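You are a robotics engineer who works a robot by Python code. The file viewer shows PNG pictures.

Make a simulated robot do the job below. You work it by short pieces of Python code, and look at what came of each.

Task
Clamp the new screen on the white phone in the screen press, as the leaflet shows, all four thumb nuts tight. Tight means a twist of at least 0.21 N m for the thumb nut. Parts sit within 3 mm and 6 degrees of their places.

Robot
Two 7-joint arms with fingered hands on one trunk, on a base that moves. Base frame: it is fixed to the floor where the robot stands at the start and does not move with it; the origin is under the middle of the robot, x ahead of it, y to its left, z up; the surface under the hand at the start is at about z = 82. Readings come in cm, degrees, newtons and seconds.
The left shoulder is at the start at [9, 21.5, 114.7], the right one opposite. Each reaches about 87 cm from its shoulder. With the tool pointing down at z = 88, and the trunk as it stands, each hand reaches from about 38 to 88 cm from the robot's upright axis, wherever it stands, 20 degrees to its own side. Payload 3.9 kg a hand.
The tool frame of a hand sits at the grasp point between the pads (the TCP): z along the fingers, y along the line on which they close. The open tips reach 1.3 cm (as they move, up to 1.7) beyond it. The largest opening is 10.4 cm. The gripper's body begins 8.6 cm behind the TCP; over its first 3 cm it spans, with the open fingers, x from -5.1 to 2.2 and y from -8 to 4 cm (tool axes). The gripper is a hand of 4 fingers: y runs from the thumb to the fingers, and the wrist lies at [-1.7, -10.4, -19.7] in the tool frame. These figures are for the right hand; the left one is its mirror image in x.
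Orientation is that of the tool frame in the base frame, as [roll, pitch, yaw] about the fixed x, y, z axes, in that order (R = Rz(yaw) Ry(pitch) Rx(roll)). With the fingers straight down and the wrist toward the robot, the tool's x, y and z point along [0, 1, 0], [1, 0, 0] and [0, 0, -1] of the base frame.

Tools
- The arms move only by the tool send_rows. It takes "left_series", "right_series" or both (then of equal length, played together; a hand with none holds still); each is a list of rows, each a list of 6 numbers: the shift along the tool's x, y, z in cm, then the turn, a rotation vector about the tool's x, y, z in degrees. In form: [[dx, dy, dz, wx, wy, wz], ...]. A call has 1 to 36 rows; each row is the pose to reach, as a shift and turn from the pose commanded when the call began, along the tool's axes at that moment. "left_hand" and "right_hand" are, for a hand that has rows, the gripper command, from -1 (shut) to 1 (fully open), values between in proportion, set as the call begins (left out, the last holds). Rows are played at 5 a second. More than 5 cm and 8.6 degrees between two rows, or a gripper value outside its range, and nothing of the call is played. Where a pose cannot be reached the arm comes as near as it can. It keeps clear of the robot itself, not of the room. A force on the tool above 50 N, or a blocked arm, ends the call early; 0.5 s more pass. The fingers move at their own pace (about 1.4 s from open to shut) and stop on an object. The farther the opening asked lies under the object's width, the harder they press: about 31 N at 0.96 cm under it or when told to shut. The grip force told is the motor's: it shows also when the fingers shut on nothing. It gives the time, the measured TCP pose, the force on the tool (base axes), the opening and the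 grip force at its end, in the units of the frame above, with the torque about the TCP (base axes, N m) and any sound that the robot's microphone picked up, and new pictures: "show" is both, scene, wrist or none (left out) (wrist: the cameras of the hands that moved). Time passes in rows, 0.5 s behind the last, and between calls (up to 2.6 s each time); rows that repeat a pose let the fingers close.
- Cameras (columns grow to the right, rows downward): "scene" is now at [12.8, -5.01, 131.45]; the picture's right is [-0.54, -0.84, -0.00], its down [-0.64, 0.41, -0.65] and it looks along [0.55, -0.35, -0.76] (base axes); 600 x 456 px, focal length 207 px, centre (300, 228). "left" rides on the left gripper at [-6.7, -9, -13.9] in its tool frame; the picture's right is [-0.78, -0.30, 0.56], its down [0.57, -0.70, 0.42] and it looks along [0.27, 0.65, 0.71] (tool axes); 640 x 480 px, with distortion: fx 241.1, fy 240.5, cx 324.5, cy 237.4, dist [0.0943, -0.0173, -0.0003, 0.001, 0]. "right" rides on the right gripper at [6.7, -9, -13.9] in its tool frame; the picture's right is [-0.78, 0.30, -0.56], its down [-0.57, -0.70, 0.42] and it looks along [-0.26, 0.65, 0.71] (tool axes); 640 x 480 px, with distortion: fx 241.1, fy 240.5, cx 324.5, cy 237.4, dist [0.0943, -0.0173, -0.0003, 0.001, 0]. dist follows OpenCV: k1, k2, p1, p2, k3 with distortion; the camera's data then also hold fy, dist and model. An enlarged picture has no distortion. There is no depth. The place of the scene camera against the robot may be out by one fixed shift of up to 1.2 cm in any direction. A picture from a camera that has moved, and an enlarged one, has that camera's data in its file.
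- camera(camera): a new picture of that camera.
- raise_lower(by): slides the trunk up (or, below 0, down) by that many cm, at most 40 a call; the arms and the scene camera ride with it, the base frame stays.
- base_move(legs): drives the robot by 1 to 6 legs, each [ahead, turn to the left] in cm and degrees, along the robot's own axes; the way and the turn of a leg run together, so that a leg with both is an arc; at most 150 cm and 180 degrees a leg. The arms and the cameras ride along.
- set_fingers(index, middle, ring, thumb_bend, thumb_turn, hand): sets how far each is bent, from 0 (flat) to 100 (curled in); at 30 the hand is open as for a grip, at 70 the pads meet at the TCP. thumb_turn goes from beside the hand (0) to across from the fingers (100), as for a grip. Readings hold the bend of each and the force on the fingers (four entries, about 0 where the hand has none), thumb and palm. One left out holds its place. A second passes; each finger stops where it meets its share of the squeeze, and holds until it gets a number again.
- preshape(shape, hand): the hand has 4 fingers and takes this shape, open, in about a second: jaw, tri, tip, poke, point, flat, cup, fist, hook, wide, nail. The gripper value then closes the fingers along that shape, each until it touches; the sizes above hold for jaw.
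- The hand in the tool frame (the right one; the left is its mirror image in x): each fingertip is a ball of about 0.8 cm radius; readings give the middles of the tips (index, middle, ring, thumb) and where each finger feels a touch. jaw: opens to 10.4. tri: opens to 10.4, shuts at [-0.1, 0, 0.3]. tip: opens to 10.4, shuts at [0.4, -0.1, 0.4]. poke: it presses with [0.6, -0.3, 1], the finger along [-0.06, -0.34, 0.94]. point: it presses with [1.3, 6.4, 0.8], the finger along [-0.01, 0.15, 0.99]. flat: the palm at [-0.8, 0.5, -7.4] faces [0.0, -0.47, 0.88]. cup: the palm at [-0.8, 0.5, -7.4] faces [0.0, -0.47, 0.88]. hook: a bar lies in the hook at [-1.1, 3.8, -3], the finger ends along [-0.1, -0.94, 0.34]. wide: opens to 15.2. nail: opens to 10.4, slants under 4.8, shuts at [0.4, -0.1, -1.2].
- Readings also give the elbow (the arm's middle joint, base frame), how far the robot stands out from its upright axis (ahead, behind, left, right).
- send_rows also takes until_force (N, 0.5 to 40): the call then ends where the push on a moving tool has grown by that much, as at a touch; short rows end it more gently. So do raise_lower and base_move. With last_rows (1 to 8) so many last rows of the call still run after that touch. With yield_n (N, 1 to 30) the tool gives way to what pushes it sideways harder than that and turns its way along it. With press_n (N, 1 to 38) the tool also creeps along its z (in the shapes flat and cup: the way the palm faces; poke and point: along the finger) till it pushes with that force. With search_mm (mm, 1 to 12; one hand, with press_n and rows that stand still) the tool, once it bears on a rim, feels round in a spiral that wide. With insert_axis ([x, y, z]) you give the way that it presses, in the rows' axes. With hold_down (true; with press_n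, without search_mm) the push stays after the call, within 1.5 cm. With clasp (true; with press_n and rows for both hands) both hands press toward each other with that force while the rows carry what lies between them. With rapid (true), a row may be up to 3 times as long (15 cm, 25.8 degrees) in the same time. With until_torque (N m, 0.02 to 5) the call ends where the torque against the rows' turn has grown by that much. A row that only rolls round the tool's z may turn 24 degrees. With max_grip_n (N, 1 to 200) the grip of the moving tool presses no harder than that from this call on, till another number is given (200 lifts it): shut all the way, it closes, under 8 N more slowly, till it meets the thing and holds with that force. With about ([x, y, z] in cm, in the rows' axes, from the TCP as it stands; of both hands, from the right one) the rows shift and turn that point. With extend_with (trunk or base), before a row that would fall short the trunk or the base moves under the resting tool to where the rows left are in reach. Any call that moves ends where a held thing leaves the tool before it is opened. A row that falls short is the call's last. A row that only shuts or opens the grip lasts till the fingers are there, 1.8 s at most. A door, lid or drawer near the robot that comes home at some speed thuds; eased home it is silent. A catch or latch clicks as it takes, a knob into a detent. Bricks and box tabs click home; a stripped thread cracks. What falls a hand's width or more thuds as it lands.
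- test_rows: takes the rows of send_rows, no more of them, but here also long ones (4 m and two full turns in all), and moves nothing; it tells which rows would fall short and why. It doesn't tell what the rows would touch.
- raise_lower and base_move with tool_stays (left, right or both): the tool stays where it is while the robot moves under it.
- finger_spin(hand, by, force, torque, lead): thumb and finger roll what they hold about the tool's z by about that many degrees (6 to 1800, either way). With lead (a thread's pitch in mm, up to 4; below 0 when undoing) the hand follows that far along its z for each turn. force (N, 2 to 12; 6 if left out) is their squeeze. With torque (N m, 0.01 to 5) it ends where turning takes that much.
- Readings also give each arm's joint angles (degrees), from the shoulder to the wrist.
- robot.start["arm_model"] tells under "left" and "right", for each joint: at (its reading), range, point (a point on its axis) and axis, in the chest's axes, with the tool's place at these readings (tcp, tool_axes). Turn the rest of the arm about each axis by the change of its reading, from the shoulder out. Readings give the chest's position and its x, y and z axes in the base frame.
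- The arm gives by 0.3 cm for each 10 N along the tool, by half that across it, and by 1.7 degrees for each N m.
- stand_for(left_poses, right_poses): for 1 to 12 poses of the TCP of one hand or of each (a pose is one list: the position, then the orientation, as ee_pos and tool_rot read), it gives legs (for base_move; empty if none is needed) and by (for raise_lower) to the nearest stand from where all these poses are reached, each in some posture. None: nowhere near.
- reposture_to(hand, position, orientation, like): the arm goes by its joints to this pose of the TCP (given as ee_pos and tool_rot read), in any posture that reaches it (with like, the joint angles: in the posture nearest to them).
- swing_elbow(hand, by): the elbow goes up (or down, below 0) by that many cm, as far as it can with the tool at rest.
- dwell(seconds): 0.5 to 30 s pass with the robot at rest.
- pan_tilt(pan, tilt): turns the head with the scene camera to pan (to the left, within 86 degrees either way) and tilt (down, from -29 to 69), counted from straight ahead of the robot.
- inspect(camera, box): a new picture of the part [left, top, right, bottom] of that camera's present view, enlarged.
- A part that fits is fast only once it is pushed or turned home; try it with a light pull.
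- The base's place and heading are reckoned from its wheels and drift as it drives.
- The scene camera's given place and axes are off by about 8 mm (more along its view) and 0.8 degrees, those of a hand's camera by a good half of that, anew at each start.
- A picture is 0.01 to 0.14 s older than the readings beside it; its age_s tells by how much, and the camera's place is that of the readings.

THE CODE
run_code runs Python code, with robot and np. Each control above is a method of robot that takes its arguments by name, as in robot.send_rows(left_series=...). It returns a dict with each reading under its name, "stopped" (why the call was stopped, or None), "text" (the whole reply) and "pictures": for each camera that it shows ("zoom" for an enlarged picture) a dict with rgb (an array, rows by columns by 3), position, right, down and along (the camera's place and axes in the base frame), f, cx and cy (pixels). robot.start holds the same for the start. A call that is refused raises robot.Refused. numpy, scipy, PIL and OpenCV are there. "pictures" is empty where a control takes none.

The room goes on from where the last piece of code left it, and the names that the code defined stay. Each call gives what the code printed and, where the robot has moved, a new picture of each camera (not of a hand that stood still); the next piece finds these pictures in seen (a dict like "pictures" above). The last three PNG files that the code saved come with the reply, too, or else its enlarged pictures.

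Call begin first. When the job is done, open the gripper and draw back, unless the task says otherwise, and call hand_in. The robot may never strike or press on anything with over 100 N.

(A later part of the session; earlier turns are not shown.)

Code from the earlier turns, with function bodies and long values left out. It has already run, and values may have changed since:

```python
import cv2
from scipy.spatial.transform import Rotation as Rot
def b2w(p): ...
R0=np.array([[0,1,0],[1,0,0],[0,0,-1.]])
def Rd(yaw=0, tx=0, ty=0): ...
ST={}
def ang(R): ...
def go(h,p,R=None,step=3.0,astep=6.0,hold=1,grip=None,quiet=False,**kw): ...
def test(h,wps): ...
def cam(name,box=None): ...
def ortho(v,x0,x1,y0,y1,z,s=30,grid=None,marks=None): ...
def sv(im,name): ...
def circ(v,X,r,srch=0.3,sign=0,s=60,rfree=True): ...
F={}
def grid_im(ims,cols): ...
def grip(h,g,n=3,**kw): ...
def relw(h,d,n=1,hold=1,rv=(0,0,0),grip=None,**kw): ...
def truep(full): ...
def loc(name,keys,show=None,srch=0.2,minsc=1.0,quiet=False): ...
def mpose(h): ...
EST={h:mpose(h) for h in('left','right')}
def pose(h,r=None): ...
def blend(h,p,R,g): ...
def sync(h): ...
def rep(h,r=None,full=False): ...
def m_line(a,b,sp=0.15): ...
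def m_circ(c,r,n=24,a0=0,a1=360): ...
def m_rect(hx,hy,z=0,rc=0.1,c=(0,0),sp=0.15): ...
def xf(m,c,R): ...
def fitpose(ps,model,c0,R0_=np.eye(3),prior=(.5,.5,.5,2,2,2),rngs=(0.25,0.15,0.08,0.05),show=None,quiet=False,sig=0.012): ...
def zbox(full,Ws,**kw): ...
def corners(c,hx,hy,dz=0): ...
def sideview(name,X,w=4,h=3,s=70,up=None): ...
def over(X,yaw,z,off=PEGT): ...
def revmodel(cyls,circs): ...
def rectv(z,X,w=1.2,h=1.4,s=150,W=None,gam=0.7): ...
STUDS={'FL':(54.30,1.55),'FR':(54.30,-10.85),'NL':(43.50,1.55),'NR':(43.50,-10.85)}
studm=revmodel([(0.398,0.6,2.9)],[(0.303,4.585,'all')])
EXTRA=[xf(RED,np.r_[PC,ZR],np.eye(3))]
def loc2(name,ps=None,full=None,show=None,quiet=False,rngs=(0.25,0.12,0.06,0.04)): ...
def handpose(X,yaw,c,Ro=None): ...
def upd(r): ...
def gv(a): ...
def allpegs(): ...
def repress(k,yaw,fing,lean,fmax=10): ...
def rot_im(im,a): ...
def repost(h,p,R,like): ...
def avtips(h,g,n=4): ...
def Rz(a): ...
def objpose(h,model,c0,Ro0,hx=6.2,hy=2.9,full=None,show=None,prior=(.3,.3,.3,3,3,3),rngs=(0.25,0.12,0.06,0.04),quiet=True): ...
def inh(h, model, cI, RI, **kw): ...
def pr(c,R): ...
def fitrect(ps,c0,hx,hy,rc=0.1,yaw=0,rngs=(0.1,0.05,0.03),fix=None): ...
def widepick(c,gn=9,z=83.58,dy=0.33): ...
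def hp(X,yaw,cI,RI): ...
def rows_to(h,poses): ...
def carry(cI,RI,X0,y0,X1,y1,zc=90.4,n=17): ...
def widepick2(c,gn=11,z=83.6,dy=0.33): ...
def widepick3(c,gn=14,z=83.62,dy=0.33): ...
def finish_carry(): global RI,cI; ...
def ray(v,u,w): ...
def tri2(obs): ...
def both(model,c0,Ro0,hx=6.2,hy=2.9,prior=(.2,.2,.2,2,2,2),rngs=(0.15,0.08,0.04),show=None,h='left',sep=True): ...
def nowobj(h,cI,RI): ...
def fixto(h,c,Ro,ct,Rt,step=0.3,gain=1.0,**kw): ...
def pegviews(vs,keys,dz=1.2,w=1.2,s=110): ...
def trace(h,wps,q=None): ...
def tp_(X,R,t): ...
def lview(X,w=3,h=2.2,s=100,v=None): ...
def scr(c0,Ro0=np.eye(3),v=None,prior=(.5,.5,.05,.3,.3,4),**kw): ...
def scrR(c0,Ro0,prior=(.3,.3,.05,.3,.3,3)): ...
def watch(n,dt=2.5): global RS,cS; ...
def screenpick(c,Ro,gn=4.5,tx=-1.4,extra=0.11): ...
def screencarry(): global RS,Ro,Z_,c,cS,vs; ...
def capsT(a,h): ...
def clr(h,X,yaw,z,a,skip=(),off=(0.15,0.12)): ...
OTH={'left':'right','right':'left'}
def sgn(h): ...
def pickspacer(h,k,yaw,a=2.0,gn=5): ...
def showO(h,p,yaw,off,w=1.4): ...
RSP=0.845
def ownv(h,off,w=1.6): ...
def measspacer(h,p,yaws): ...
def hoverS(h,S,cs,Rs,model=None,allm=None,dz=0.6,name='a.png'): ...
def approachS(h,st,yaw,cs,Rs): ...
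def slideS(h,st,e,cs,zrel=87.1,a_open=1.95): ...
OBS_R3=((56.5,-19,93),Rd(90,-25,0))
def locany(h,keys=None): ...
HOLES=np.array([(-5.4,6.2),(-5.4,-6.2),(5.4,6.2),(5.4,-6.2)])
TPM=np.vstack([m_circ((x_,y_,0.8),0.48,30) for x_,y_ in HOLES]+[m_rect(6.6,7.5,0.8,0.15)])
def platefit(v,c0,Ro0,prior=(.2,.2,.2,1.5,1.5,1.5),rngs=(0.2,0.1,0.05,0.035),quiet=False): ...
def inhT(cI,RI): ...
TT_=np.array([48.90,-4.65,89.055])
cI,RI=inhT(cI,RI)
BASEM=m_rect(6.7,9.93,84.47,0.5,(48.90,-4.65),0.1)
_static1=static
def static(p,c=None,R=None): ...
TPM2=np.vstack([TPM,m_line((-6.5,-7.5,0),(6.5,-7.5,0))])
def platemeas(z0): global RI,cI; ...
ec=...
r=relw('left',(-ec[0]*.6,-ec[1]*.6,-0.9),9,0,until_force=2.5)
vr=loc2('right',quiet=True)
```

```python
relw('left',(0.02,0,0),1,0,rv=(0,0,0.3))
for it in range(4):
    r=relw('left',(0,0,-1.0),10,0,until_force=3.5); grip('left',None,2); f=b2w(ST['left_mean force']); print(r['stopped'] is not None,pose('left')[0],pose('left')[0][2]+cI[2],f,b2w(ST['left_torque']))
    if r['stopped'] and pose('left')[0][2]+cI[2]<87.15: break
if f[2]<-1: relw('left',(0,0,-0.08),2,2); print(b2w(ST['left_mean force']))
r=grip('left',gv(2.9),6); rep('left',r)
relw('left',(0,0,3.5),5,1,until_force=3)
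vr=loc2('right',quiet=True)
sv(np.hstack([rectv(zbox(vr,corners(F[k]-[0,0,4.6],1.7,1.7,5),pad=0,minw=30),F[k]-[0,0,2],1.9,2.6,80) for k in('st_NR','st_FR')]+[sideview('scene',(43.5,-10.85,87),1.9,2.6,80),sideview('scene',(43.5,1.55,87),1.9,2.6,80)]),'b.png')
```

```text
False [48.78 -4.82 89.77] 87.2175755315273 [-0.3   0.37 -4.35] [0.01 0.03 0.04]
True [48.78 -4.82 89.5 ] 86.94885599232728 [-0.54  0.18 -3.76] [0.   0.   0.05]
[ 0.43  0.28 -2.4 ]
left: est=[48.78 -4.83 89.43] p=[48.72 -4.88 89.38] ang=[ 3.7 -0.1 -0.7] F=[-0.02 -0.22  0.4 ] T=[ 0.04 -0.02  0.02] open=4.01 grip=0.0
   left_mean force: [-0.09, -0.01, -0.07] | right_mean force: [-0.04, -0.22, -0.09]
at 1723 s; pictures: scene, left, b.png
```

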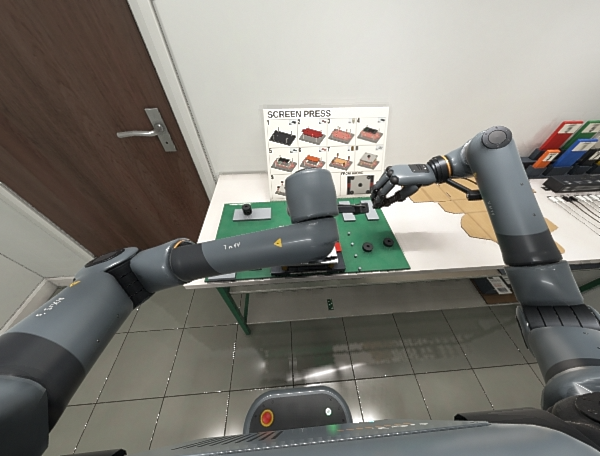

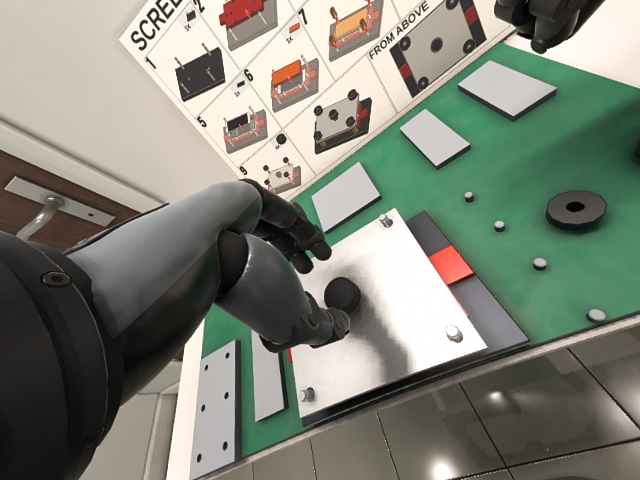

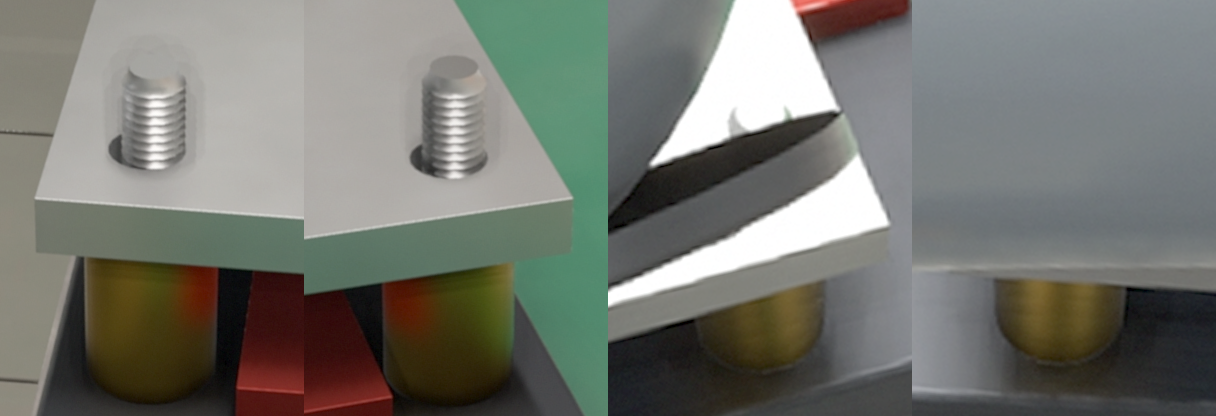

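```python
FREE=['FL','FR','NL','NR']
stm2=revmodel([(0.385,3.45,4.35)],[(0.3,4.585,'all')])
PLATE=[]
def static(p,c=None,R=None):
    out=[xf(stm2(p,np.r_[F['st_'+k][:2],84.47],np.eye(3)),np.r_[F['st_'+k][:2],84.47],np.eye(3)) for k in FREE]
    return np.vstack(out+PLATE)
KS=['st_FL','st_FR','st_NL','st_NR']
ZV=[]; ZB=[]
for p,a in [((54,4,96),(0,0,0)),((55,8,95),(-60,0,0)),((55,6,95),(-90,-10,0)),((50,-2,97),(10,-12,0))]:
    go('left',p,Rd(*a),quiet=True)
    v=loc('left',KS,quiet=False); blend('left',*v['true'],0.8)
    ZV+=[zbox(v,corners(TT_+[x_,y_,-2.2],2.2,2.2,1.2),pad=0,minw=30) for x_,y_ in HOLES]
    ZB+=[zbox(v,corners(np.array([48.9+x_*1.1,-4.65+y_*1.45,84]),2.2,2.2,1.2),pad=0,minw=30) for x_,y_ in HOLES]
tr=fitrect(ZV,(48.9,-4.65,87.75),6.6,7.5,0.15,rngs=(0.15,0.08,0.04))
br=fitrect(ZB,(48.9,-4.65,84.47),6.7,9.93,0.4,rngs=(0.15,0.08,0.04))
```

```text
loc left ['st_FL', 'st_FR', 'st_NL'] adj [ 0.03  0.08  0.04  0.02 -0.02  0.05] res [ 0.1  0.5 -0.3 -0.5 -0.1  0. ] 
   true [53.99  4.05 96.08] [ 0.17 -0.02  0.1 ]
   TCP [53.94  3.99 96.14] [0.19 0.02 0.26]
loc left ['st_FL', 'st_FR', 'st_NL', 'st_NR'] adj [-0.05 -0.1  -0.04  0.03  0.05 -0.04] res [-0.3 -0.3  0.6  0.9 -0.2 -0.8  0.3  0. ] 
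   true [54.99  7.88 94.9 ] [-60.08  -0.11   0.09]
   TCP [54.99  8.05 94.98] [-60.09  -0.45   0.24]
loc left ['st_FR'] adj [-0.06  0.01 -0.03  0.03  0.03 -0.03] res [ 0.2 -0. ] 
   true [54.91  5.97 94.96] [-90.06  -9.93  -0.19]
   TCP [54.85  6.01 95.05] [-90.13  -9.84  -0.4 ]
loc left ['st_FR', 'st_NL', 'st_NR'] adj [ 0.04 -0.03  0.06 -0.01 -0.04 -0.03] res [ 0.2 -0.5 -0.  -0.  -0.2  0.2] 
   true [50.12 -2.07 97.01] [ 10.05 -12.07  -0.06]
   TCP [50.27 -2.05 96.98] [ 10.27 -12.04  -0.05]
  rect [48.904, -4.65, 87.839, 6.591, 7.498, -0.812] inl 1091 / 1245
  rect [48.844, -4.648, 84.591, 6.754, 9.938, 0.032] inl 475 / 761
at 1733 s; pictures: scene, left, 5047_zoom.png, 5048_zoom.png, 5049_zoom.png
```

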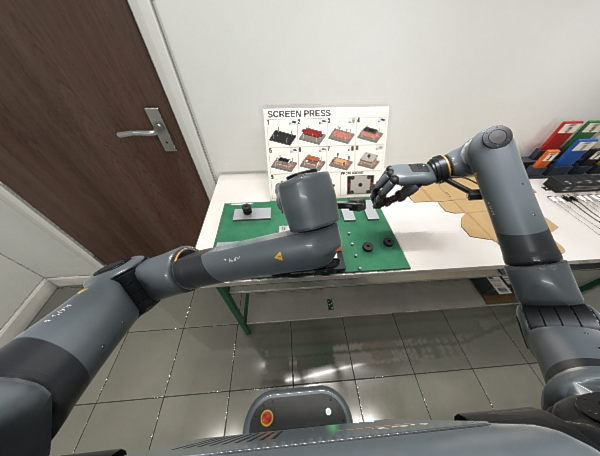

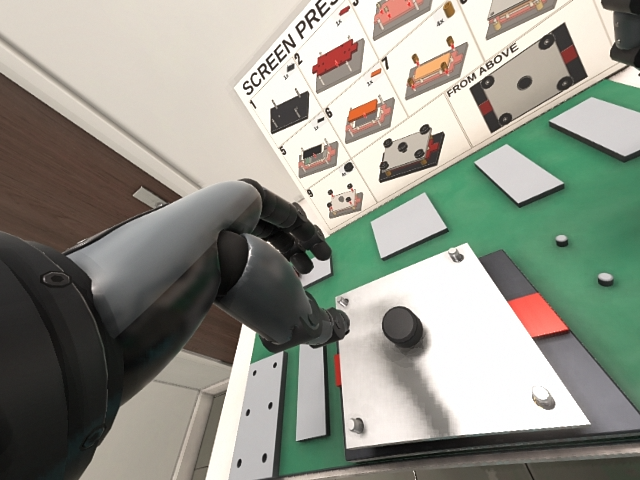

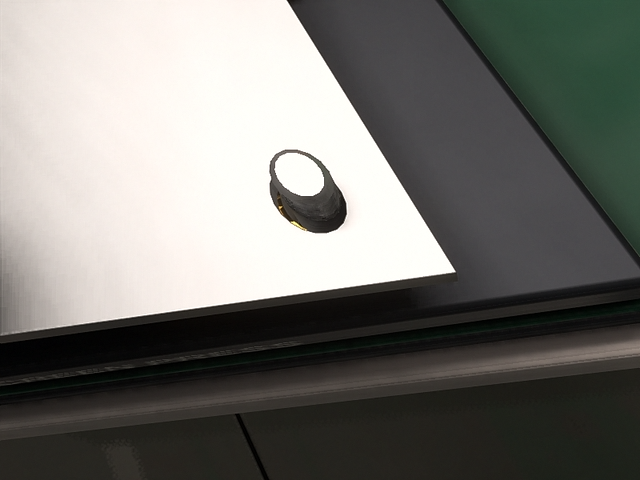

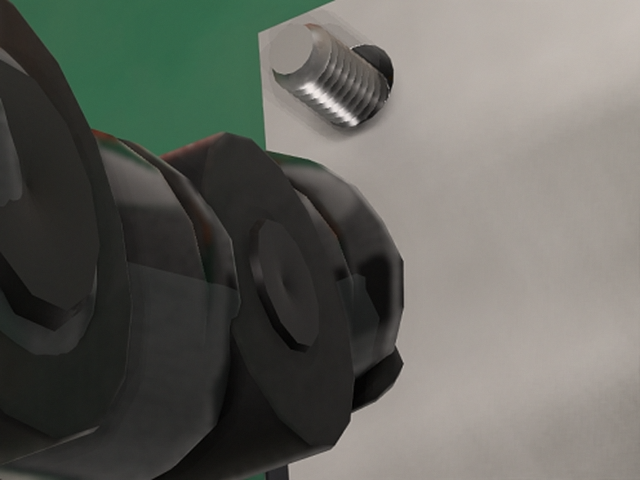

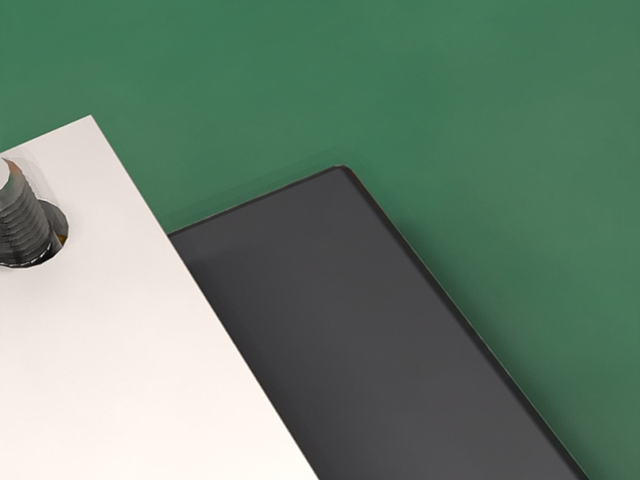

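```python
PLATE=[xf(m_rect(6.591,7.498,0,0.15,sp=0.1),np.array([48.904,-4.65,87.82]),Rz(-0.81))]
def picknut(h,X,yaw,gn=7,a=2.8,locf=None):
    off=(0.17,0.03) if h=='left' else (-0.05,0.0); X=np.array(X,float); p=pose(h)[0]
    go(h,(p[0],p[1],max(p[2],94)),None,quiet=True,grip=gv(a),max_grip_n=gn); go(h,*over(X,yaw,94,off),quiet=True)
    p,R=over(X,yaw,X[2]+2.5,off); go(h,p,R,quiet=True,step=1.5,hold=2)
    def see(X):
        v=cam(h); v['adj']=np.zeros(6); tp=truep(v); z=zbox(v,corners(X-[0,0,1.6],1.8,1.8,1.8),pad=0,minw=30)
        o=circ(z,X,0.43,0.3,1,rfree=False); blend(h,*tp,0.3); Xr=o[0]+(pose(h)[0]-tp[0])*[1,1,0]; print('  nut',Xr,round(o[2],2)); return Xr,o[3]
    X1,i1=see(X)
    go(h,*over(X1,yaw,X[2]+1.3,off),quiet=True,step=0.6,until_force=2); X2,i2=see(np.r_[X1[:2],X[2]])
    sv(np.hstack([i1,i2]),'a.png'); X=np.r_[(X1[:2]+X2[:2])/2,X[2]]
    r=go(h,*over(X,yaw,X[2]-0.1,off),quiet=True,step=0.25,until_force=1.5)
    if r['stopped'] and pose(h)[0][2]>X[2]+0.1: return False
    r=grip(h,-1,10,max_grip_n=gn); ff=ST[h+'_finger forces']; print('  grip',ST.get(h+'_touch'),ff,ST[h+'_mean force'])
    if min(ff[0],ff[1],ff[4])<0.7: return False
    r=relw(h,(0,0,1.0),6,0,until_force=3)
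    if r['stopped']: rep(h,r); return False
    relw(h,(0,0,94-pose(h)[0][2]),5,1); print('  held',ST.get(h+'_touch'),ST[h+'_finger forces']); return True
go('right',*OBS_R3,quiet=True)
ok=picknut('left',(66.08,13.55,86.95),-30)
if ok:
    c0=np.array([0.22,0.08,-1.52]); As=[showO('left',(52,2,94.5),y,c0+[0,0,0.8],w=1.9) for y in(-5,-70)]; As.append(ownv('left',c0+[0,0,1],w=2))
    NALL=revmodel([(1.0,0.0,0.42),(1.48,0.45,1.6)],[(1.0,0,'near'),(1.48,0.42,'near'),(1.48,1.62,'all'),(0.43,1.62,'all')])
    sv(grid_im([rectv(a,c0+[0,0,0.8],2.0,1.7,105,W=xf(NALL(a,c0,np.eye(3)),c0,np.eye(3))[::3],gam=0.5) for a in As],3),'b.png')
```

```text
nut [66.08 13.56 86.95] 1.61
  nut [66.03 13.57 86.95] 1.57
  grip [[-0.55, 1.41, 0.4], [1.06, 1.42, 0.39], None, [0.22, -1.3, 0.28]] [2.2, 3.9, 0.1, 0.1, 6.1, 0.0] [0.05, 0.03, 0.09]
  held [[-0.48, 1.4, 0.4], [0.94, 1.44, 0.37], None, [0.16, -1.32, 0.3]] [2.2, 3.9, 0.0, 0.1, 6.0, 0.1]
at 1751 s; pictures: scene, right, left, a.png, b.png
```

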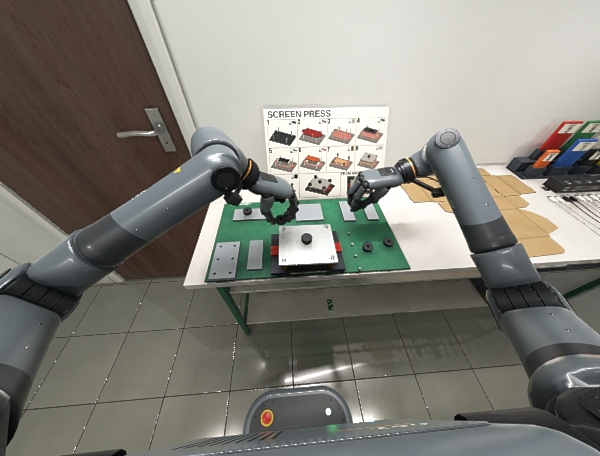

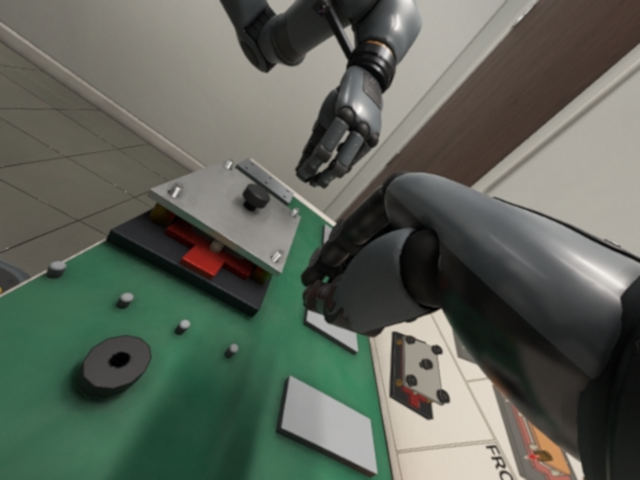

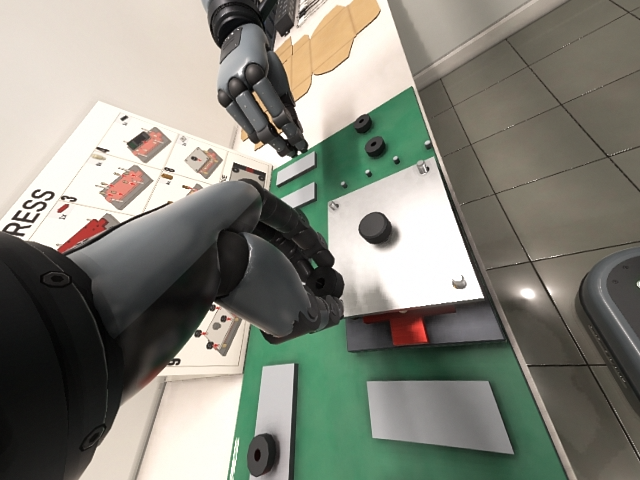

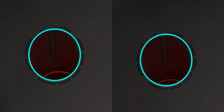

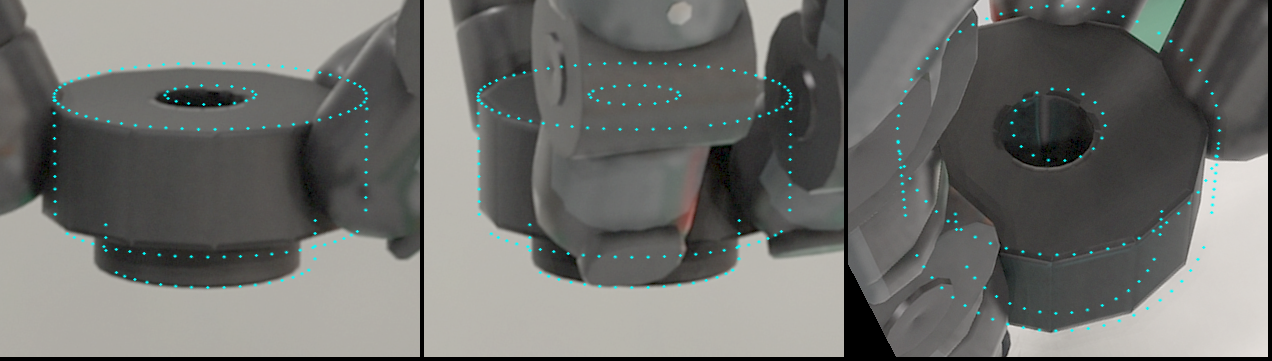

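```python
NOBS=revmodel([(0.98,0.05,0.32)],[(0.96,0,'near'),(1.47,0.52,'near'),(0.44,1.6,'all'),(1.47,1.6,'far')])
NOWN=revmodel([],[(0.43,1.6,'all'),(1.47,1.6,'near'),(1.47,0.52,'near')])
NALL=revmodel([(0.98,0.0,0.5),(1.48,0.52,1.6)],[(0.96,0,'near'),(1.47,0.52,'near'),(1.47,1.6,'all'),(0.43,1.6,'all')])
def fitnut(As,c0):
    c,Ro=fitpose(As,lambda p,c,R:(NOWN if p.get('own') else NOBS)(p,c,R),c0,prior=(.3,.3,.2,3,3,.01),rngs=(0.2,0.12,0.07,0.045))
    sv(grid_im([rectv(a,c+[0,0,0.8],2.0,1.7,105,W=xf(NALL(a,c,Ro),c,Ro)[::3],gam=0.5) for a in As],3),'b.png'); return c,Ro
cn,Rn=fitnut(As,np.array([0.1,0.12,-1.52]))
def hoverN(h,S,cn,Rn):
    vo=loc2(h,quiet=True); blend(h,*vo['true'],0.9); vb=loc2(OTH[h],quiet=True)
    A=vo['true'][1]@R0.T; X=vo['true'][0]+A@cn
    zb=zbox(vb,corners(S-[0,0,1.5],1.9,1.9,3.8),pad=0,minw=30); zo=zbox(vo,corners(S-[0,0,1.5],1.9,1.9,3.8),pad=0,minw=30)
    c,Ro=fitpose([zb],NOBS,X,A@Rn,prior=(.06,.06,.06,.7,.7,.01),rngs=(0.12,0.08,0.04),quiet=True)
    B=np.r_[S[:2],84.47]; s2,_=fitpose([zb],revmodel([(0.385,3.45,4.2)],[]),B,prior=(.05,.05,.01,.01,.01,.01),rngs=(0.1,0.05),quiet=True); ds=s2-B
    e=c-S-ds; print('  by hand',X-S,' by cams',e,'stud res',ds,'tilt',np.degrees([-Ro[1,2],Ro[0,2]]))
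    sv(grid_im([rectv(z,S+[0,0,0.4],2.1,1.9,110,W=np.vstack([xf(NALL(z,c,Ro),c,Ro)[::3],m_circ(S,.3)]),gam=0.5) for z in(zb,zo)],2),'a.png'); return e
def approachN(h,st,yaw,cn,Rn):
    S=F['st_'+st]; go(h,*handpose(S+[0,0,2.5],yaw,cn,Rn),quiet=True)
    r=go(h,*handpose(S+[0,0,0.45],yaw,cn,Rn),quiet=True,step=0.6,until_force=2)
    e=hoverN(h,S,cn,Rn); relw(h,(-e[0],-e[1],0.2-e[2]),2,2); return hoverN(h,S,cn,Rn)
print(test('left',[handpose(F['st_FL']+[0,0,2],y,cn,Rn) for y in(10,-40,-90,-130,-160)]).split('\n')[0])
e=approachN('left','FL',0,cn,Rn)
```

```text
fit [ 0.1   0.13 -1.55] rot [-0.63  0.86 -0.  ] inl 473 / 571 sd [0.   0.   0.   0.12 0.13 0.01]
every row is in reach
  by hand [0.09 0.05 0.43]  by cams [0.11 0.   0.42] stud res [-0.02  0.    0.  ] tilt [0.1 0.2]
  by hand [0.02 0.03 0.2 ]  by cams [ 0.03 -0.01  0.19] stud res [-0.02  0.    0.  ] tilt [0.08 0.18]
at 1756 s; pictures: scene, left, b.png, a.png
```

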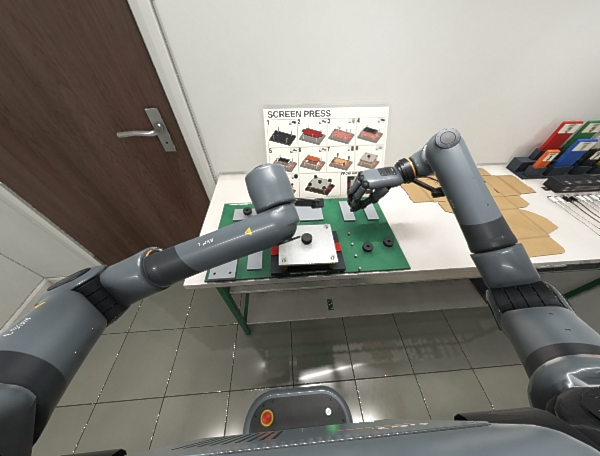

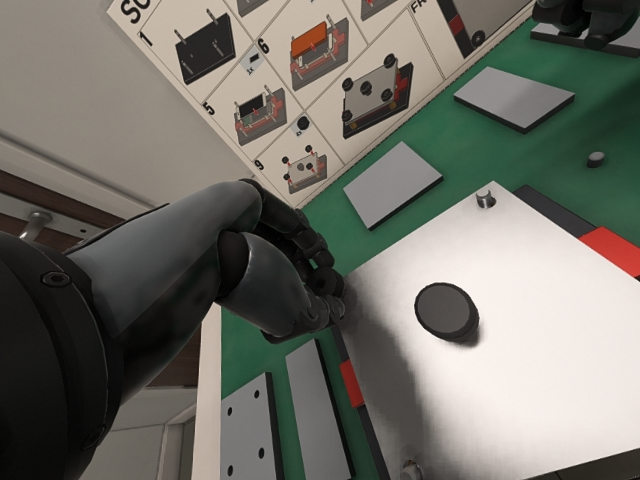

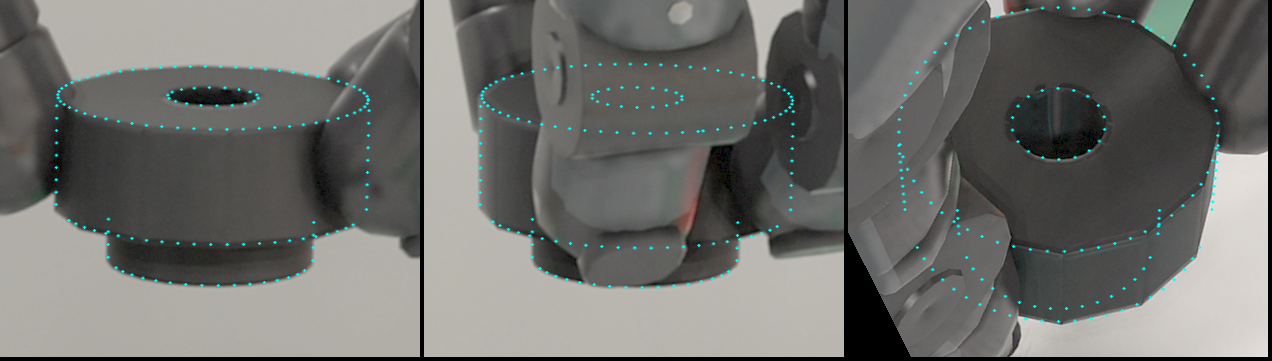

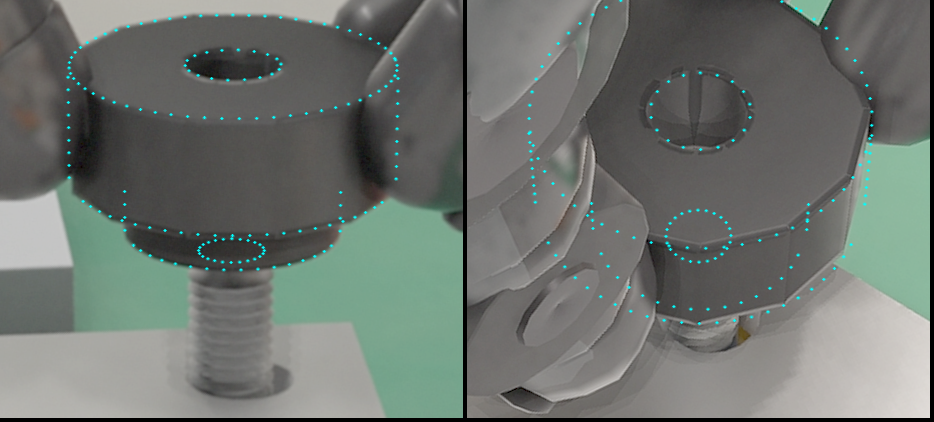

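```python
S=F['st_FL']
relw('left',(-e[0]*.7,-e[1]*.7,0),1,1)
r=relw('left',(0,0,-0.9),18,0,until_force=1.5); rep('left',r)
grip('left',None,3); print(b2w(ST['left_mean force']))
e=hoverN('left',S,cn,Rn)
```

```text
left: est=[54.18  1.44 90.36] p=[54.22  1.43 90.36] ang=[-0.  -0.7  0.8] F=[-0.92 -0.39 -0.1 ] T=[ 0.   -0.03  0.02] open=2.21 grip=7.0
   left_touch: [[-0.57, 1.36, 0.4], [0.98, 1.35, 0.4], -, [0.15, -1.26, 0.28]] | stopped in row 9 (left hand): the force on the tool changed by as much as was asked; the commanded pose now lies on the row's line, as far along as the tool got
[ 0.15 -0.22  0.78]
  by hand [-0.08  0.01 -0.07]  by cams [-0.06 -0.01 -0.08] stud res [-0.02  0.    0.  ] tilt [-0.04 -0.07]
at 1759 s; pictures: scene, a.png
```

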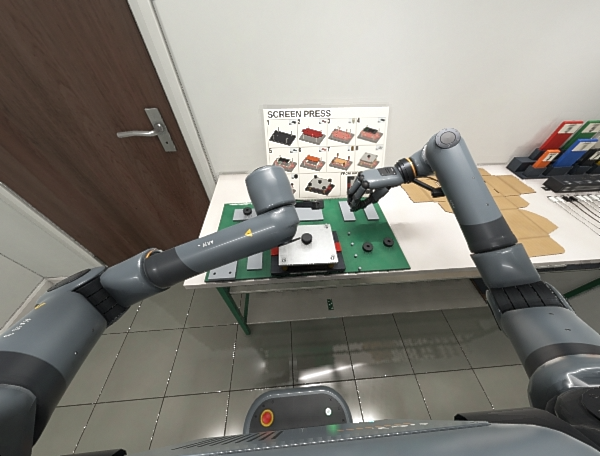

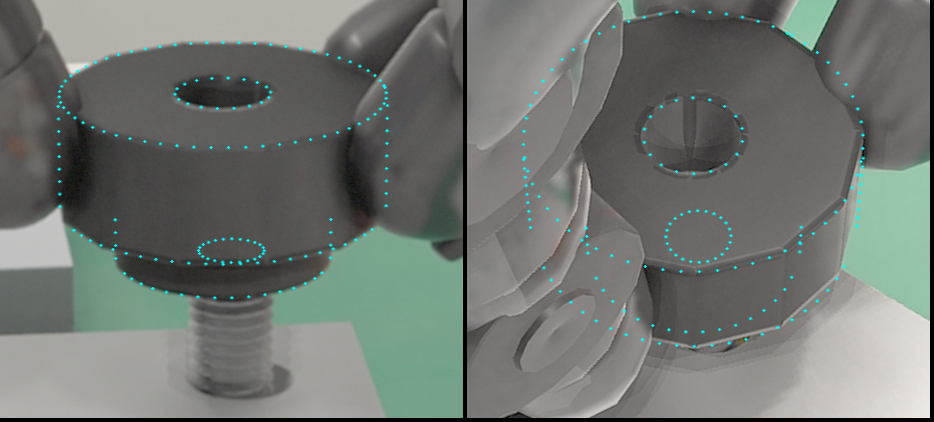

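```python
relw('left',(0.05,0,0),2,2); print(b2w(ST['left_mean force']))
for i in range(4):
    relw('left',(0,0,-0.05),1,3); f=b2w(ST['left_mean force']); print(f); e=hoverN('left',S,cn,Rn)
    if f[2]>2.2: break
```

```text
[0.07 0.5  1.04]
[ 0.39 -0.19  0.74]
  by hand [-0.07  0.02 -0.07]  by cams [-0.06  0.02 -0.09] stud res [-0.02  0.    0.  ] tilt [-0.78  0.24]
[ 0.24 -0.05 -0.38]
  by hand [-0.05  0.   -0.21]  by cams [-0.04 -0.01 -0.23] stud res [-0.02  0.    0.  ] tilt [-0.82  0.35]
[ 0.04 -0.72 -0.59]
  by hand [-0.03  0.06 -0.22]  by cams [-0.01  0.08 -0.26] stud res [-0.02  0.    0.  ] tilt [-1.52  0.43]
[-0.18 -0.21  0.06]
  by hand [-0.01  0.07 -0.24]  by cams [-0.02  0.03 -0.32] stud res [-0.02  0.    0.  ] tilt [-1.36 -0.42]
at 1764 s; pictures: scene, a.png
```

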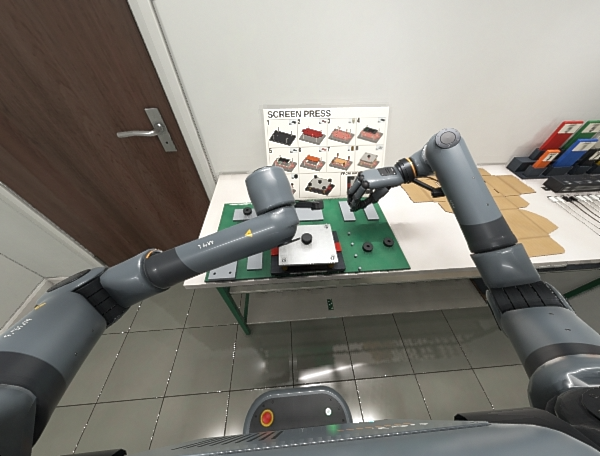

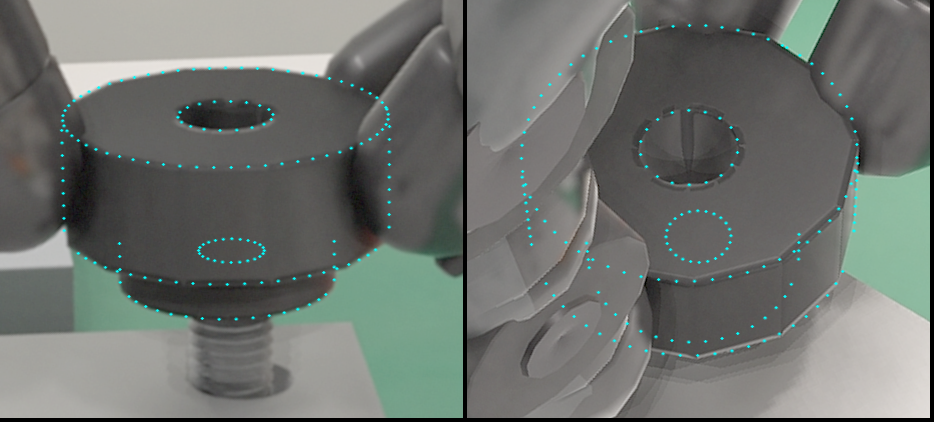

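```python
print(pose('left'), cn, Rn, S)
print(list(ST.keys()))
```

```text
(array([54.17,  1.47, 90.35]), array([[-0.  ,  1.  ,  0.01],
       [ 1.  , -0.  ,  0.01],
       [ 0.01,  0.01, -1.  ]])) [ 0.1   0.13 -1.55] [[ 1.   -0.    0.02]
 [-0.    1.    0.01]
 [-0.02 -0.01  1.  ]] [54.3   1.55 89.06]
['stopped', 'clock', 'left_ee_pos', 'left_tool_rot', 'left_ft_force', 'left_torque', 'left_opening', 'left_gripper_force', 'left_shape', 'left_bend', 'left_finger forces', 'left_fingertips', 'left_joint angles', 'left_elbow', 'right_ee_pos', 'right_tool_rot', 'right_ft_force', 'right_torque', 'right_opening', 'right_gripper_force', 'right_shape', 'right_bend', 'right_finger forces', 'right_fingertips', 'right_joint angles', 'right_elbow', 'trunk travel left (down, up)', 'robot x, y, heading', 'stands out', 'chest position', 'chest axes', 'head pan, tilt', "left joints allow a turn about the tool's z of", "right joints allow a turn about the tool's z of", 'stopped in row 15 (left hand)', 'stopped in row 14 (left hand)', 'stopped in row 12 (left hand)', 'stopped in row 10 (left hand)', 'heard', 'stopped in row 4 (left hand)', 'stopped in row 13 (left hand)', 'stopped in row 11 (left hand)', 'stopped in row 17 (left hand)', 'stopped in row 21 (left hand)', 'stopped in row 5 (left hand)', 'stopped in row 6 (left hand)', 'stopped in row 16 (left hand)', 'stopped in row 2 (left hand)', 'stopped in row 22 (left hand)', 'left hand out of reach, approached as far as the arm can', 'stopped in row 18 (left hand)', 'stopped in row 9 (left hand)', 'stopped in row 7 (left hand)', 'stopped in row 15 (right hand)', 'stopped in row 5 (right hand)', 'stopped in row 12 (right hand)', 'stopped in row 10 (right hand)', 'stopped in row 13 (right hand)', 'stopped in row 11 (right hand)', 'stopped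 in row 14 (right hand)', 'left_mean force', 'left_touch', 'right_mean force']
at 1764 s; pictures: none, as the robot has not moved
```

```python
h='left'
for i in range(4):
    r=relw(h,(0,0,-0.1),2,3,until_force=2.0)
    print(pose(h)[0], mpose(h)[0], b2w(ST[h+'_mean force']) if h+'_mean force' in ST else None, b2w(ST[h+'_ft_force']), r['stopped'], ST.get(h+'_touch'))
    if r['stopped'] or b2w(ST[h+'_mean force'])[2]>1.5: break
e=hoverN(h,S,cn,Rn)
```

```text
[54.17  1.46 90.25] [54.1   1.41 90.21] [ 0.49  0.08 -0.19] [ 0.2  0.3 -0.1] None [[-0.45, 1.38, 0.41], [1.07, 1.31, 0.41], None, [0.16, -1.32, 0.44]]
[54.17  1.46 90.14] [54.19  1.42 89.96] [ 0.44 -0.22 -0.22] [ 0.26 -0.11 -0.1 ] None [[-0.48, 1.38, 0.38], [1.06, 1.28, 0.49], None, [0.25, -1.37, 0.37]]
[54.17  1.46 90.03] [54.19  1.42 89.96] [ 0.36 -0.36 -0.21] [ 0.09 -1.26 -0.8 ] None [[-0.47, 1.42, 0.37], [1.01, 1.32, 0.35], None, [0.18, -1.3, 0.4]]
[54.17  1.46 89.8 ] [54.13  1.41 89.8 ] None [-0.42 -0.29 -1.1 ] stopped in row 2 (left hand): the force on the tool changed by as much as was asked; the commanded pose now lies on the row's line, as far along as the tool got [[-0.53, 1.49, 0.43], [1.01, 1.41, 0.4], None, [0.19, -1.32, 0.42]]
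  by hand [ 0.02 -0.03 -0.66]  by cams [-0.01 -0.09 -0.73] stud res [-0.01  0.    0.  ] tilt [-0.97  0.27]
at 1768 s; pictures: scene, left, a.png
```

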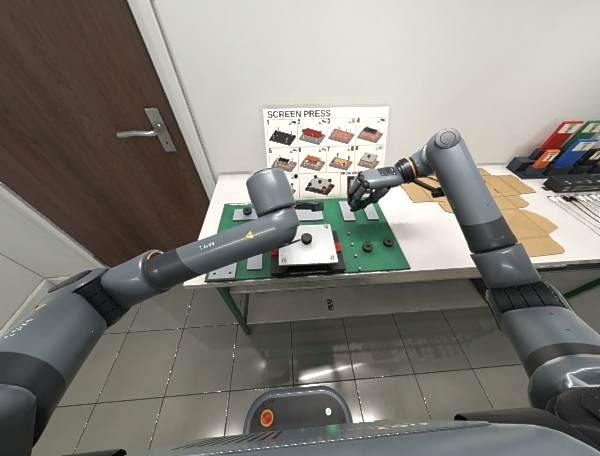

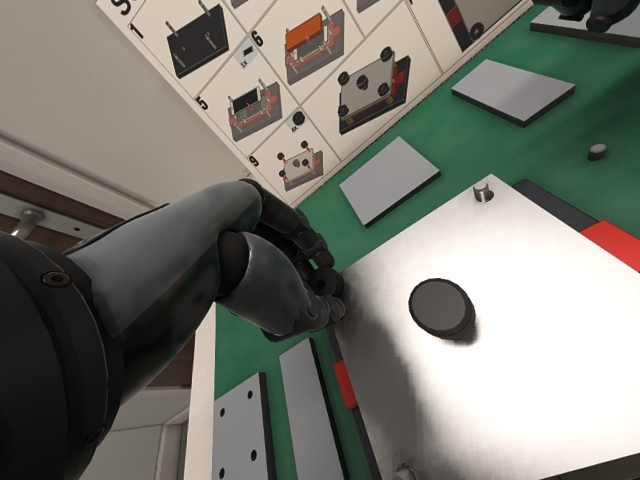

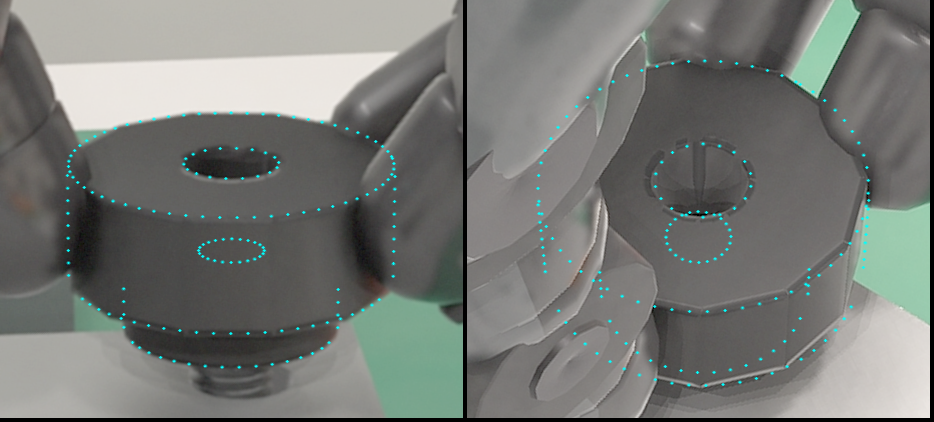

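```python
def mF(h): return b2w(ST[h+'_mean force']) if h+'_mean force' in ST else b2w(ST[h+'_ft_force'])
for i in range(6):
    r=relw(h,(0,0,-0.06),1,4)
    print(pose(h)[0], mpose(h)[0], mF(h), b2w(ST[h+'_torque']), r['stopped'], ST.get(h+'_touch'), ST.get('heard') if 'heard' in r else '')
    if mF(h)[2]>1.3: break
e=hoverN(h,S,cn,Rn)
```

```text
[54.19  1.38 89.87] [54.11  1.43 89.79] [ 1.65 -2.15 -0.4 ] [ 0.02  0.01 -0.02] None [[-0.53, 1.38, 0.35], [1.04, 1.41, 0.41], None, [0.19, -1.29, 0.42]] 
[54.19  1.38 89.81] [54.12  1.36 89.81] [ 0.23 -0.76  1.85] [ 0.04 -0.02 -0.01] None [[-0.56, 1.34, 0.37], [0.96, 1.4, 0.41], None, [0.14, -1.32, 0.39]] 
  by hand [ 0.01 -0.02 -0.72]  by cams [-0.   -0.07 -0.74] stud res [-0.01  0.    0.  ] tilt [-0.91  0.08]
at 1771 s; pictures: scene, a.png
```

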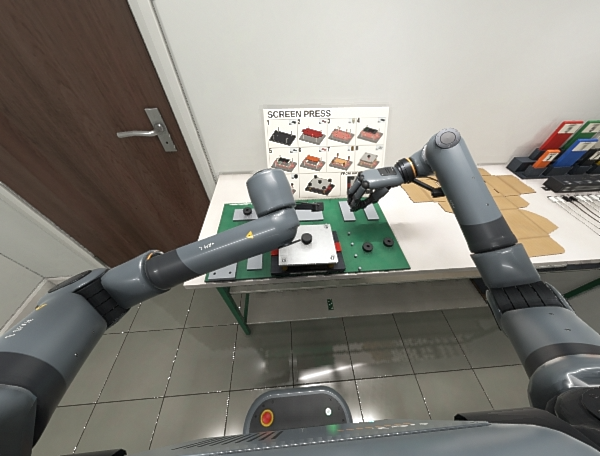

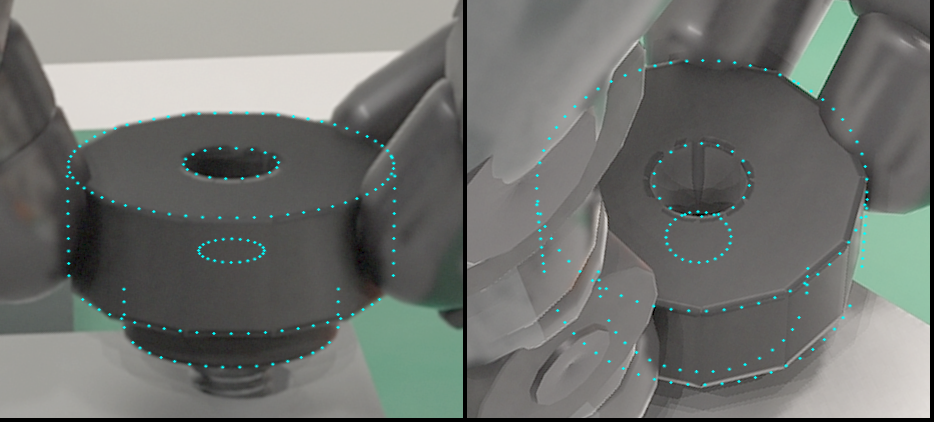

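```python
def turn(h,S,deg,pitch=0.125,astep=6,hold=3,dz=0,**kw):
    # deg>0: clockwise seen from above, about the vertical through S
    p,R=pose(h); n=int(np.ceil(abs(deg)/astep)); P=[]
    for i in range(1,n+1):
        a=deg*i/n; A=Rot.from_euler('z',-a,degrees=True).as_matrix(); c=np.r_[S[:2],p[2]]
        P.append((c+A@(p-c)-[0,0,pitch*a/360-dz*i/n],A@R))
    rows=rows_to(h,P); rows+=[rows[-1]]*hold
    r=upd(robot.send_rows(**{h+'_series':rows},**kw))
    if not r['stopped']: EST[h]=P[-1]
    else:
        pm,Rm=mpose(h); a=-np.degrees(Rot.from_matrix(Rm@R.T).as_rotvec()[2]); A=Rot.from_euler('z',-a,degrees=True).as_matrix(); c=np.r_[S[:2],p[2]]
        EST[h]=(c+A@(p-c)-[0,0,pitch*a/360],A@R)
    return r
def st(h,r=None):
    print(pose(h)[0],mpose(h)[0],ang(mpose(h)[1]),'F',mF(h),'T',b2w(ST[h+'_torque']),'ff',ST[h+'_finger forces'],(r['stopped'] or '') if r else '', r.get('heard','') if r else '')
for i in range(3):
    r=turn(h,S,40,until_torque=0.12); st(h,r)
    if r['stopped'] or np.linalg.norm(mF(h))>6: break
print(r['text'])
```

```text
[54.11  1.48 89.87] [54.11  1.52 89.77] [-40.01  -0.7    1.1 ] F [ 1.03 -0.54  0.66] T [0. 0. 0.] ff [3.2, 4.2, 0.0, 0.1, 6.4, 0.1]  
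[54.11  1.62 89.85] [54.15  1.63 89.75] [-79.91  -0.8    1.2 ] F [ 1.9  -0.25  1.03] T [-0.02  0.01  0.  ] ff [2.4, 4.8, 0.1, 0.0, 6.2, 0.0]  
[54.2   1.73 89.84] [54.14  1.72 89.82] [-120.31   -0.9     1.4 ] F [ 3.28 -0.02  0.4 ] T [-0.01  0.02  0.03] ff [1.9, 4.2, 0.0, 0.0, 6.7, 0.1]  
clock: 1776.9
left_ee_pos: [50.61, -19.31, 89.82]
left_tool_rot: [179.1, -1.4, -53.0]
left_ft_force: [3.4, -1.6, 0.3]
left_mean force: [3.02, -1.28, 0.4]
left_torque: [0.0, 0.02, 0.03]
left_opening: 1.98
left_gripper_force: 6.7
left_shape: tri
left_bend: [62.0, 61.0, 100.0, 63.0, 100.0]
left_finger forces: [1.9, 4.2, 0.0, 0.0, 6.7, 0.1]
left_fingertips: [[-0.85, 1.81, 0.44], [1.13, 1.95, 0.47], [2.99, -0.43, -6.39], [0.12, -1.87, 0.31]]
left_touch: [[-0.46, 1.33, 0.37], [1.0, 1.44, 0.44], -, [0.24, -1.24, 0.41]]
left_joint angles: [59.9, 37.0, -44.9, 89.3, 102.2, -87.8, -63.0]
left_elbow: [43.85, 17.42, 104.6]
right_ee_pos: [44.68, -39.36, 93.08]
right_tool_rot: [155.0, 0.0, 157.6]
right_ft_force: [0.0, 0.2, 0.3]
right_mean force: [-0.06, 0.07, -0.39]
right_torque: [-0.02, 0.01, -0.05]
right_opening: 0.0
right_gripper_force: 5.0
right_shape: tri
right_bend: [70.0, 71.0, 100.0, 70.0, 100.0]
right_finger forces: [0.0, 0.0, 0.1, 0.0, 0.0, 0.0]
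right_fingertips: [[0.64, 0.64, 0.34], [-1.07, 0.26, 0.23], [-2.91, -0.6, -6.28], [-0.02, -0.58, 0.21]]
right_joint angles: [31.6, 42.3, -3.8, 91.3, 105.9, -91.8, -58.7]
right_elbow: [7.08, -46.13, 96.66]
left joints allow a turn about the tool's z of: [120.0, -210.0]
trunk travel left (down, up): [-58.2, 35.8]
robot x, y, heading: [0.31, -0.07, -22.7]
stands out: [66.1, 24.3, 40.9, 47.3]
chest position: [0.08, 0.05, 112.69]
chest axes: [[0.9228, -0.3852, -0.0007], [0.3852, 0.9228, 0.0002], [0.0006, -0.0004, 1.0]]
head pan, tilt: [-4.1, 48.1]
at 1777 s; pictures: scene, left
```

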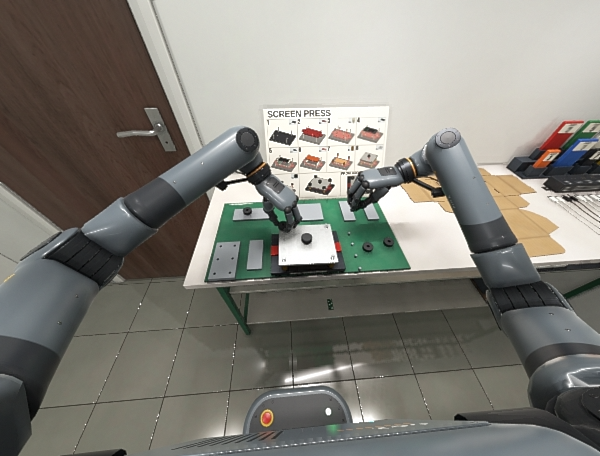

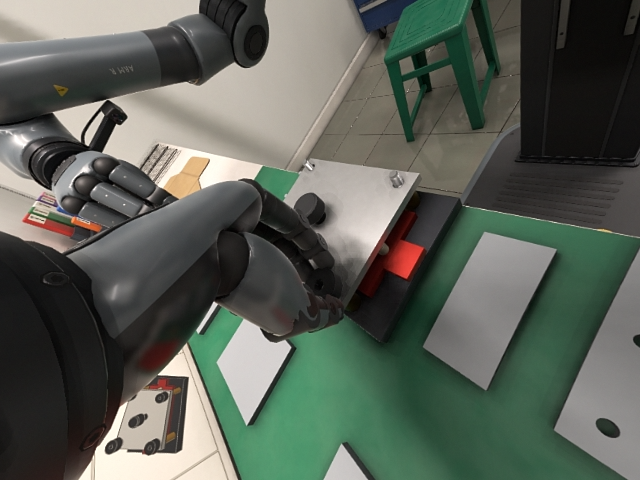

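```python
relw(h,(0.05,0,0),1,3); st(h)
r=turn(h,S,30,until_torque=0.12); st(h,r)
relw(h,(0,0,0.08),1,4); st(h)
relw(h,(0,0,0.08),1,4); st(h)
def nutz(obs,S,z0,show='a.png',**kw):
    vb=loc2(obs,quiet=True); zb=zbox(vb,corners(S-[0,0,1.5],1.9,1.9,3.8),pad=0,minw=30)
    c,Ro=fitpose([zb],NOBS,np.r_[S[:2],z0],np.eye(3),prior=(.03,.03,.1,.5,.5,.01),rngs=(0.15,0.08,0.04),quiet=True)
    im=rectv(zb,S+[0,0,0.0],2.1,1.9,110,W=xf(NALL(zb,c,Ro),c,Ro)[::3],gam=0.5)
    if show: sv(im,show)
    print('  nut bottom',c,'tilt',np.degrees([-Ro[1,2],Ro[0,2]])); return c,im
c,_=nutz('right',S,88.3)
```

```text
[54.24  1.73 89.84] [54.17  1.73 89.82] [-120.11   -0.8     1.3 ] F [ 1.22 -1.43  0.32] T [ 0.02 -0.01  0.06] ff [2.6, 4.8, 0.1, 0.0, 5.8, 0.0]  
[54.34  1.73 89.83] [54.32  1.78 89.76] [-150.01   -0.7     1.3 ] F [ 2.5  -0.85 -0.41] T [0.02 0.01 0.01] ff [1.3, 4.1, 0.0, 0.0, 6.9, 0.1]  
[54.34  1.74 89.9 ] [54.32  1.8  89.77] [-150.01   -0.7     1.3 ] F [ 2.32 -1.35 -1.03] T [ 0.05 -0.03  0.05] ff [1.3, 4.6, 0.2, 0.0, 6.3, 0.0]  
[54.34  1.74 89.96] [54.31  1.82 89.8 ] [-149.91   -0.8     1.3 ] F [ 2.54 -2.11 -2.72] T [-0.   -0.04  0.02] ff [1.2, 4.8, 0.0, 0.0, 6.0, 0.0]  
  nut bottom [54.3   1.54 88.24] tilt [-0.65 -0.2 ]
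at 1782 s; pictures: scene, left, a.png
```

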